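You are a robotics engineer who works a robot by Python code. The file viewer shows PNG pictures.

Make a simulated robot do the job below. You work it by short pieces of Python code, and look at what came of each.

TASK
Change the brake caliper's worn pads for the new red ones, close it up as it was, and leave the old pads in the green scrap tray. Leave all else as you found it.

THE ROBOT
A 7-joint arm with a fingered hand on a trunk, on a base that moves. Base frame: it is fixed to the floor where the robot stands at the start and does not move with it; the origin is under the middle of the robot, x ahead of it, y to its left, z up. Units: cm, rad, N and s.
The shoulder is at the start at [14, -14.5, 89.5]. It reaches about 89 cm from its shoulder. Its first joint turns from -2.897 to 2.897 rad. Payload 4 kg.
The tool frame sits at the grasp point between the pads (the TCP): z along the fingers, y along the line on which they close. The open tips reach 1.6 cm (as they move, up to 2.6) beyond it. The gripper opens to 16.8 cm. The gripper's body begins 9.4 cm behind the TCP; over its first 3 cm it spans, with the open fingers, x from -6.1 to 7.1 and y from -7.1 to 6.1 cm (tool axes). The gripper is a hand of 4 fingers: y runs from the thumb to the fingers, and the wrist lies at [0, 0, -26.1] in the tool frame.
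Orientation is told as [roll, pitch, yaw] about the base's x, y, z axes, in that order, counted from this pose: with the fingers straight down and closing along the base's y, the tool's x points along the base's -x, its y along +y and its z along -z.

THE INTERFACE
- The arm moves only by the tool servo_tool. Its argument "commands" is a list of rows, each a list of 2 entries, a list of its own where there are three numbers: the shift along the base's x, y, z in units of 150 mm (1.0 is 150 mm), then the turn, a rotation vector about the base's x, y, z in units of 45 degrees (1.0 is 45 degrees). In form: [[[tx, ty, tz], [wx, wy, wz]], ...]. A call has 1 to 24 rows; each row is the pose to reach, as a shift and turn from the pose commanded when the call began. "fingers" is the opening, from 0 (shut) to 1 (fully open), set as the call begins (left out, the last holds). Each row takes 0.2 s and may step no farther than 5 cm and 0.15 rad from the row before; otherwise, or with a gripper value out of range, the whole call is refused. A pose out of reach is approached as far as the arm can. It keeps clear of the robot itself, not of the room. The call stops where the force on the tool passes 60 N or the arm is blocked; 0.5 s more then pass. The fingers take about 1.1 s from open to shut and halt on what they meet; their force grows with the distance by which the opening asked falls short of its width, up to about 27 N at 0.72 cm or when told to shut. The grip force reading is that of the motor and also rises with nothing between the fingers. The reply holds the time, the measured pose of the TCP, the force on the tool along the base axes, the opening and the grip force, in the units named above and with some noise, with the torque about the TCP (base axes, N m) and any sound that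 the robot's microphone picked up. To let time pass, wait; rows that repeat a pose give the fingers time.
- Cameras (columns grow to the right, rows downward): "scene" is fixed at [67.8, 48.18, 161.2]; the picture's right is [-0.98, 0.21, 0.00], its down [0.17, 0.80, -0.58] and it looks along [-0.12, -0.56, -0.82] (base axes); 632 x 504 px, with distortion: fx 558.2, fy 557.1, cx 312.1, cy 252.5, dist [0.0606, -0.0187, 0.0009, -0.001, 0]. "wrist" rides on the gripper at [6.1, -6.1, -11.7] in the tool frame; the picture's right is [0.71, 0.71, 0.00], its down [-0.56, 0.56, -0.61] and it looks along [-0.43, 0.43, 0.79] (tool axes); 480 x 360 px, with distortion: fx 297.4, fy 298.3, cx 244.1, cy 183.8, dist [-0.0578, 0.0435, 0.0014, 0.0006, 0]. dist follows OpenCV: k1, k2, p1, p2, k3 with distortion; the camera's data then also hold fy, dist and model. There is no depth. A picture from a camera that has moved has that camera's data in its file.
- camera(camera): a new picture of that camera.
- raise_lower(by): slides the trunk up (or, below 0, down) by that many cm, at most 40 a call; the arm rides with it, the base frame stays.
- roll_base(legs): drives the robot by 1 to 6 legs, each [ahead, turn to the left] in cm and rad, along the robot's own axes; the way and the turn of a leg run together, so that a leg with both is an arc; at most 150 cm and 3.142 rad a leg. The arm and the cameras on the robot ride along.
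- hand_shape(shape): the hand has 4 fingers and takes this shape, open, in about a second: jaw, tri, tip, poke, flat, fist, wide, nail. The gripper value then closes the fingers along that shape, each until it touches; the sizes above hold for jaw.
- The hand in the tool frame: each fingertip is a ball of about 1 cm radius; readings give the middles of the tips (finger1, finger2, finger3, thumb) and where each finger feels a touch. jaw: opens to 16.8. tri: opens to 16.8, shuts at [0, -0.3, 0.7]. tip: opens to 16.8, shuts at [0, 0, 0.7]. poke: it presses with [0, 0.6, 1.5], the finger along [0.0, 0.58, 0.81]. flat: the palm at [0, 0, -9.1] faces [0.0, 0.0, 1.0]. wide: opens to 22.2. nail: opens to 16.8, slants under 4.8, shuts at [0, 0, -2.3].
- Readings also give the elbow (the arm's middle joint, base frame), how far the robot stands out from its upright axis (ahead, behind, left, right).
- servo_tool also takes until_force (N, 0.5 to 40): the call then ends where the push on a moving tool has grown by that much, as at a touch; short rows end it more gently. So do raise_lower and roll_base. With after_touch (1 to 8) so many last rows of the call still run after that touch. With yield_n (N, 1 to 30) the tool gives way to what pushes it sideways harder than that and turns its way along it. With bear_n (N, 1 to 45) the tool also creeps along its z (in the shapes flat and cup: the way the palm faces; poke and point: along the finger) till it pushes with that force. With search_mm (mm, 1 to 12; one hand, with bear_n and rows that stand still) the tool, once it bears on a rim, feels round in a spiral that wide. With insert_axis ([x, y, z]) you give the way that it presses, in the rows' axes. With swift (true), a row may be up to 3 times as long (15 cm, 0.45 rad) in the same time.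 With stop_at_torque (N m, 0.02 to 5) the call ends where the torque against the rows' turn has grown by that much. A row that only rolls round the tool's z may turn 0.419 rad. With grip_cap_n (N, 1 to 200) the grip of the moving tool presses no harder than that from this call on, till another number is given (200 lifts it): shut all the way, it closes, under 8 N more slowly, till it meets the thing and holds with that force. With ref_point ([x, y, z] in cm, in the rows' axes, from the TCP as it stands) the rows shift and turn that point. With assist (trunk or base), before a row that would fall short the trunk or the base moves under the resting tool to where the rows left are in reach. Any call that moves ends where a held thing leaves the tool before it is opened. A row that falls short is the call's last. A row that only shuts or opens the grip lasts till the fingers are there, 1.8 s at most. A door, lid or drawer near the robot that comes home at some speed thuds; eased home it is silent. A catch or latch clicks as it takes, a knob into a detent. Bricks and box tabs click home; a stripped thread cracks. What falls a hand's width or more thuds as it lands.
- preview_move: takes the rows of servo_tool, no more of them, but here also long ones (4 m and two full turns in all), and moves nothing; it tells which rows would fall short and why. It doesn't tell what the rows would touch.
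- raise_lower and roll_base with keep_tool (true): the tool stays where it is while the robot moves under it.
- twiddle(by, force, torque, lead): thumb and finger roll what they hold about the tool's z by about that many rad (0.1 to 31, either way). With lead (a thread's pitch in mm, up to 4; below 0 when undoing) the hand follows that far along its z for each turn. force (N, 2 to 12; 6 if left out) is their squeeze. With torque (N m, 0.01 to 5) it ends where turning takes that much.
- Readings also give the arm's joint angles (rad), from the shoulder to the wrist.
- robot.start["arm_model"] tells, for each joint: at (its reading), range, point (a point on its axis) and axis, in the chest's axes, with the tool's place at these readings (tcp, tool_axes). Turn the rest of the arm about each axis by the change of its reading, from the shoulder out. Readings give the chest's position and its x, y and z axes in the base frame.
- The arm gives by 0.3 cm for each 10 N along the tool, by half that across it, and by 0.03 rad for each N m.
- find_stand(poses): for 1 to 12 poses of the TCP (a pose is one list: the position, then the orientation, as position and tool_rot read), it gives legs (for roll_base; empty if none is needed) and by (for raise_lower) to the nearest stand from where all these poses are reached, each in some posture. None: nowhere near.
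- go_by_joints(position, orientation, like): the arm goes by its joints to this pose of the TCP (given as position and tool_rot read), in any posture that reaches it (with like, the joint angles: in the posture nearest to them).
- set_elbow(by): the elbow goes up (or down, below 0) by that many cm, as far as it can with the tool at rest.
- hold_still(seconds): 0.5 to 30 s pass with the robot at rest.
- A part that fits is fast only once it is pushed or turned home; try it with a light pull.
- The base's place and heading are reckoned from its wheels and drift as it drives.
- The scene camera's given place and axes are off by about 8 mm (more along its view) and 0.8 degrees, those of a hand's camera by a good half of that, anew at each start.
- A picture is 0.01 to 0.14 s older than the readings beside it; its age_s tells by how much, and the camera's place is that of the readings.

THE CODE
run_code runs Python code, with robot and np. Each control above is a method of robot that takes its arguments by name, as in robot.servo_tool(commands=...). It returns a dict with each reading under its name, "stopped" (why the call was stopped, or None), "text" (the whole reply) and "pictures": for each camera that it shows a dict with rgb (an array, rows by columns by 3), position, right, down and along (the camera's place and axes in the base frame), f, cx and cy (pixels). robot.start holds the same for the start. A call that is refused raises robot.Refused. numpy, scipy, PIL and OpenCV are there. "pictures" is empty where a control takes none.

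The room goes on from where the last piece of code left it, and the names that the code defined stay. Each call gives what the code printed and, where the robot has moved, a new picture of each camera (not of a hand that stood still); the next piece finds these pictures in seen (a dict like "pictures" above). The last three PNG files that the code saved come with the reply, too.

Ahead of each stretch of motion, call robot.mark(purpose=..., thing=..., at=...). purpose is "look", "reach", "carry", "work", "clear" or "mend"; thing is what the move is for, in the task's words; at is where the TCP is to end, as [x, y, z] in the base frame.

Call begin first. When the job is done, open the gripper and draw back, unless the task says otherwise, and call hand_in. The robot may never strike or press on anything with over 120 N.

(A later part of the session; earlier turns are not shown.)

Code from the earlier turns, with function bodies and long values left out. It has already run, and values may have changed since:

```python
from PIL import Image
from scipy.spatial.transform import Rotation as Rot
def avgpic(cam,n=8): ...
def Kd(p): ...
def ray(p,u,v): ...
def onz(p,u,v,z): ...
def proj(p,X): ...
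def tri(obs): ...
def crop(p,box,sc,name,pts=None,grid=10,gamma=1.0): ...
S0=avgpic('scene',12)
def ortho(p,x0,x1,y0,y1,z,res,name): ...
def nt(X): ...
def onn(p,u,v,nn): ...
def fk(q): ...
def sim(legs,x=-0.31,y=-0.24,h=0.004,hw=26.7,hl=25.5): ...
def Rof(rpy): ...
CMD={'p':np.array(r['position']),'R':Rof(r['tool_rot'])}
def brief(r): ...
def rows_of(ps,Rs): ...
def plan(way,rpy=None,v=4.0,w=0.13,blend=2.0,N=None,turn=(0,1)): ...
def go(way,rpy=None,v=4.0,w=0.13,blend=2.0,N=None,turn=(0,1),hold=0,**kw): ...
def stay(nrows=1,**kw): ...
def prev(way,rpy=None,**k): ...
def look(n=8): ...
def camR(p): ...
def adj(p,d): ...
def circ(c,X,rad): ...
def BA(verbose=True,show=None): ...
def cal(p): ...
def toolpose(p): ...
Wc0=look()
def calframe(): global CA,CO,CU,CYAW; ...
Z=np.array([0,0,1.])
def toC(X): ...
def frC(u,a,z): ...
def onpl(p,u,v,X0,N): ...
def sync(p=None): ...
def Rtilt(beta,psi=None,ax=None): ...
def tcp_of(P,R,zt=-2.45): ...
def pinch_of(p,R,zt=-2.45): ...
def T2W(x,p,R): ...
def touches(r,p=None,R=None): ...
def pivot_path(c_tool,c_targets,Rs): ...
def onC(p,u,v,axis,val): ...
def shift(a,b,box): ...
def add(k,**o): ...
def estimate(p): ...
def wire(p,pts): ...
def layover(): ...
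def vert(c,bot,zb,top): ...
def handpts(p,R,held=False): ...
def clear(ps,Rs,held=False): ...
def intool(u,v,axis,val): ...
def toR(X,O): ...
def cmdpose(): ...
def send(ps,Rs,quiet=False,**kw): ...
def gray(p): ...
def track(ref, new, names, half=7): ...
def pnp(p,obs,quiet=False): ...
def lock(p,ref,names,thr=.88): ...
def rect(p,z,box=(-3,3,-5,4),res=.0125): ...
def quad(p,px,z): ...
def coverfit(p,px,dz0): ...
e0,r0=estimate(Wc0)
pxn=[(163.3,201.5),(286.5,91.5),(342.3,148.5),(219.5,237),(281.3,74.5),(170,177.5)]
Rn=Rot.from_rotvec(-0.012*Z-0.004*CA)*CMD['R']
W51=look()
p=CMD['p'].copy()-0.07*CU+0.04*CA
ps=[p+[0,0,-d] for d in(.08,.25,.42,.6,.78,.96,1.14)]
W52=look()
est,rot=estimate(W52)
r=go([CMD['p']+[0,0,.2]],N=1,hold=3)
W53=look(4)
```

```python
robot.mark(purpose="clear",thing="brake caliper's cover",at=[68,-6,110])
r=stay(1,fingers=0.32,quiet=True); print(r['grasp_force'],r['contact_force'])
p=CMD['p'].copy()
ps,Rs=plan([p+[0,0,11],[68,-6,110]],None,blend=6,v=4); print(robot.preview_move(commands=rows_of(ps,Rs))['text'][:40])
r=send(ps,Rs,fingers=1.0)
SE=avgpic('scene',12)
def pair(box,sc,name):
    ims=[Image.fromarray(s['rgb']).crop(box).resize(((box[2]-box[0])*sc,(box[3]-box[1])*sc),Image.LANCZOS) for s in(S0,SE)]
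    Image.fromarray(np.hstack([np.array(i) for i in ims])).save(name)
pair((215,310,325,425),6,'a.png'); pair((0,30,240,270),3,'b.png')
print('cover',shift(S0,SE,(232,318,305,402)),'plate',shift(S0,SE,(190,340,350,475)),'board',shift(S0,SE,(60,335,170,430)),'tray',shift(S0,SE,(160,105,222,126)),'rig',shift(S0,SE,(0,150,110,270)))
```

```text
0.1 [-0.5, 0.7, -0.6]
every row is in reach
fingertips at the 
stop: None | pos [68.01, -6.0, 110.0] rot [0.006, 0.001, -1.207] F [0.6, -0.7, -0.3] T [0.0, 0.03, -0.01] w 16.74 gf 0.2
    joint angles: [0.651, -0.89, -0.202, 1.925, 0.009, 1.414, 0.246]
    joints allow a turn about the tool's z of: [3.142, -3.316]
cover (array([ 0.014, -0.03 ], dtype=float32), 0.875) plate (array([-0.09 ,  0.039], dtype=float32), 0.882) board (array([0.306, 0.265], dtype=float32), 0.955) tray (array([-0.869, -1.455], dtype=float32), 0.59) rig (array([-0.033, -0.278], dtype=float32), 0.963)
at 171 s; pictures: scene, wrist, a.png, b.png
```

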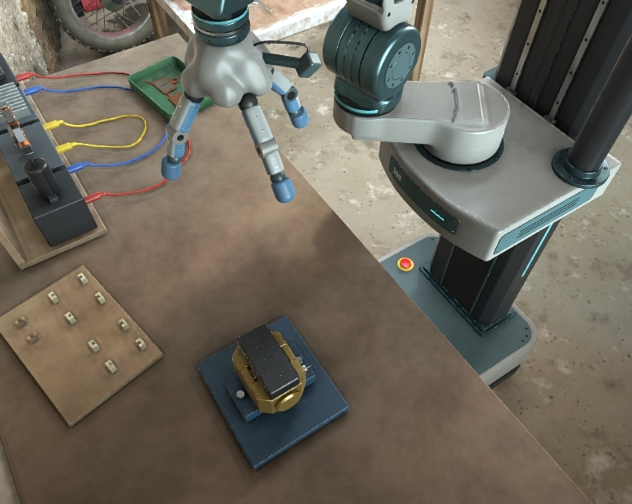

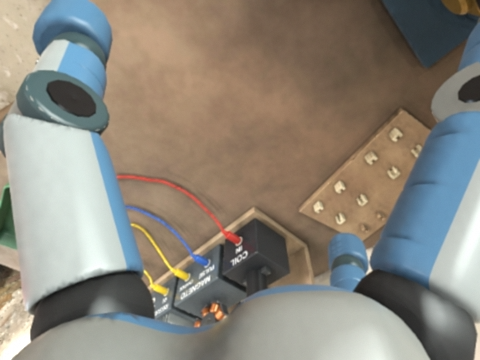

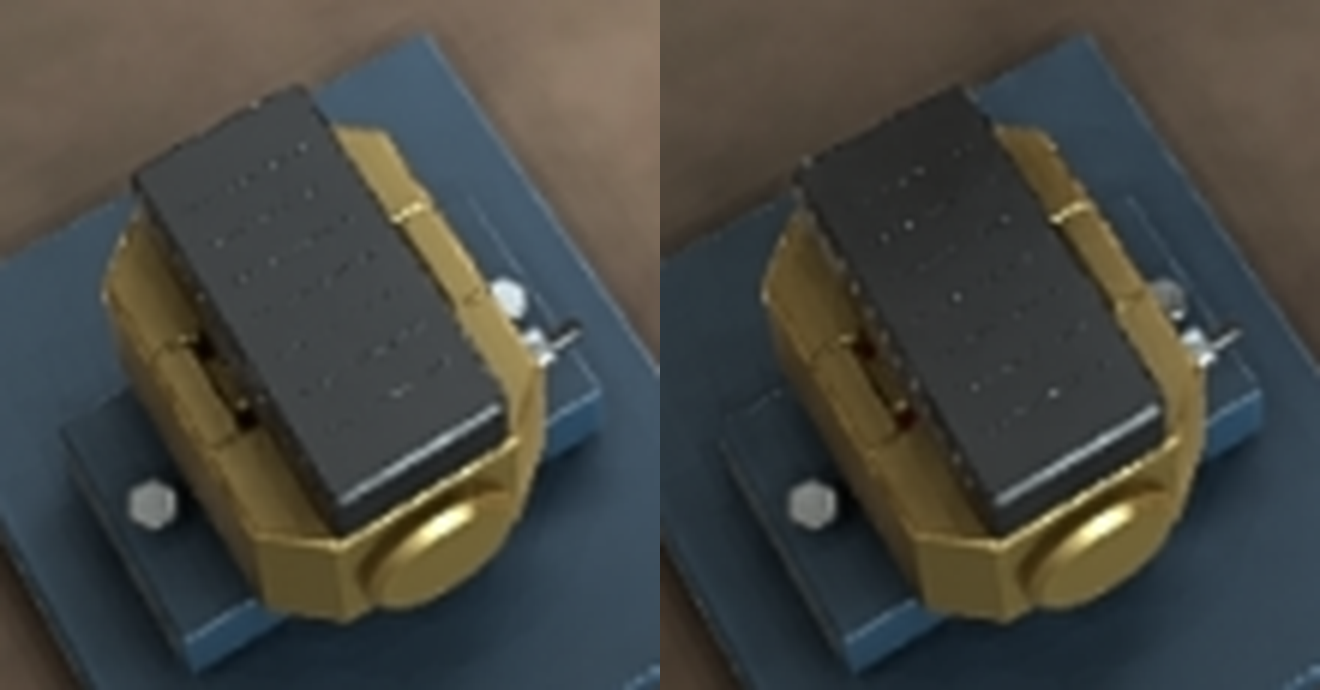

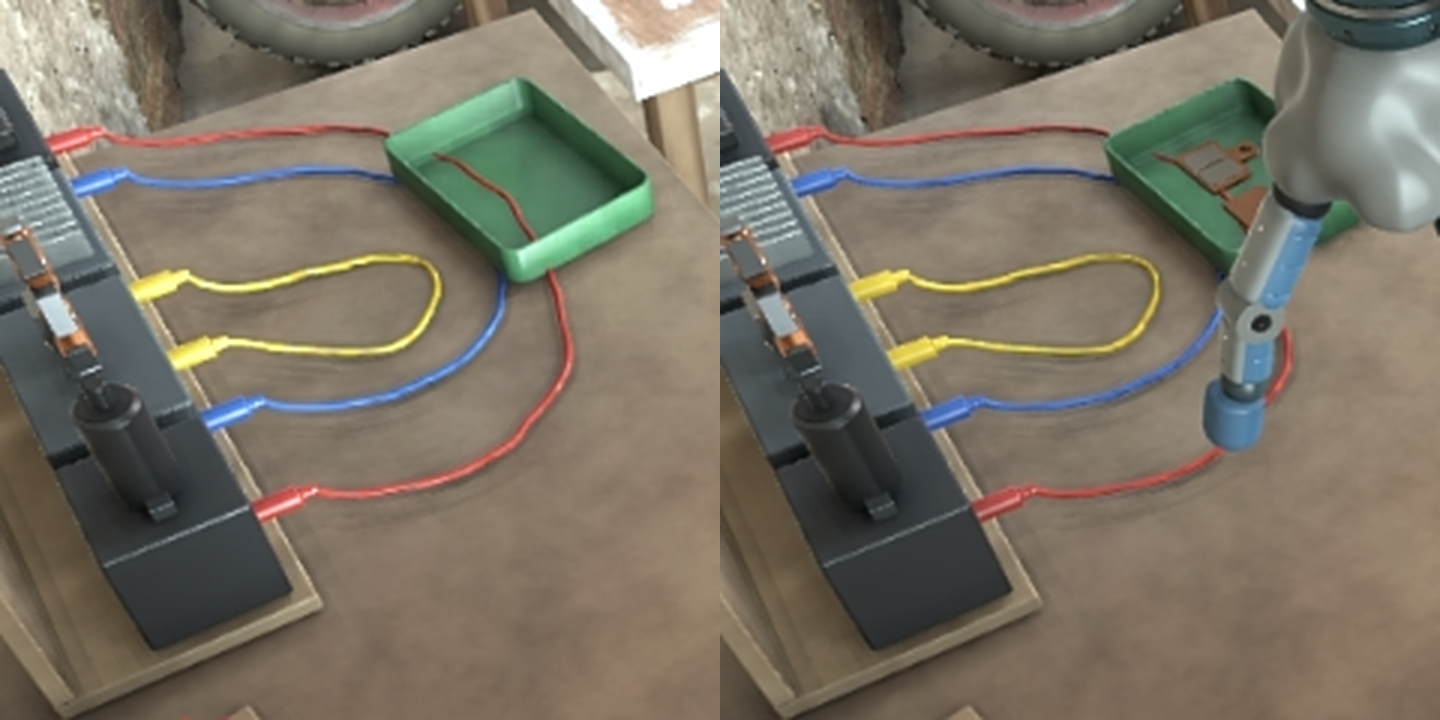

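Request:
hand_in()

```text
Handed in.
```

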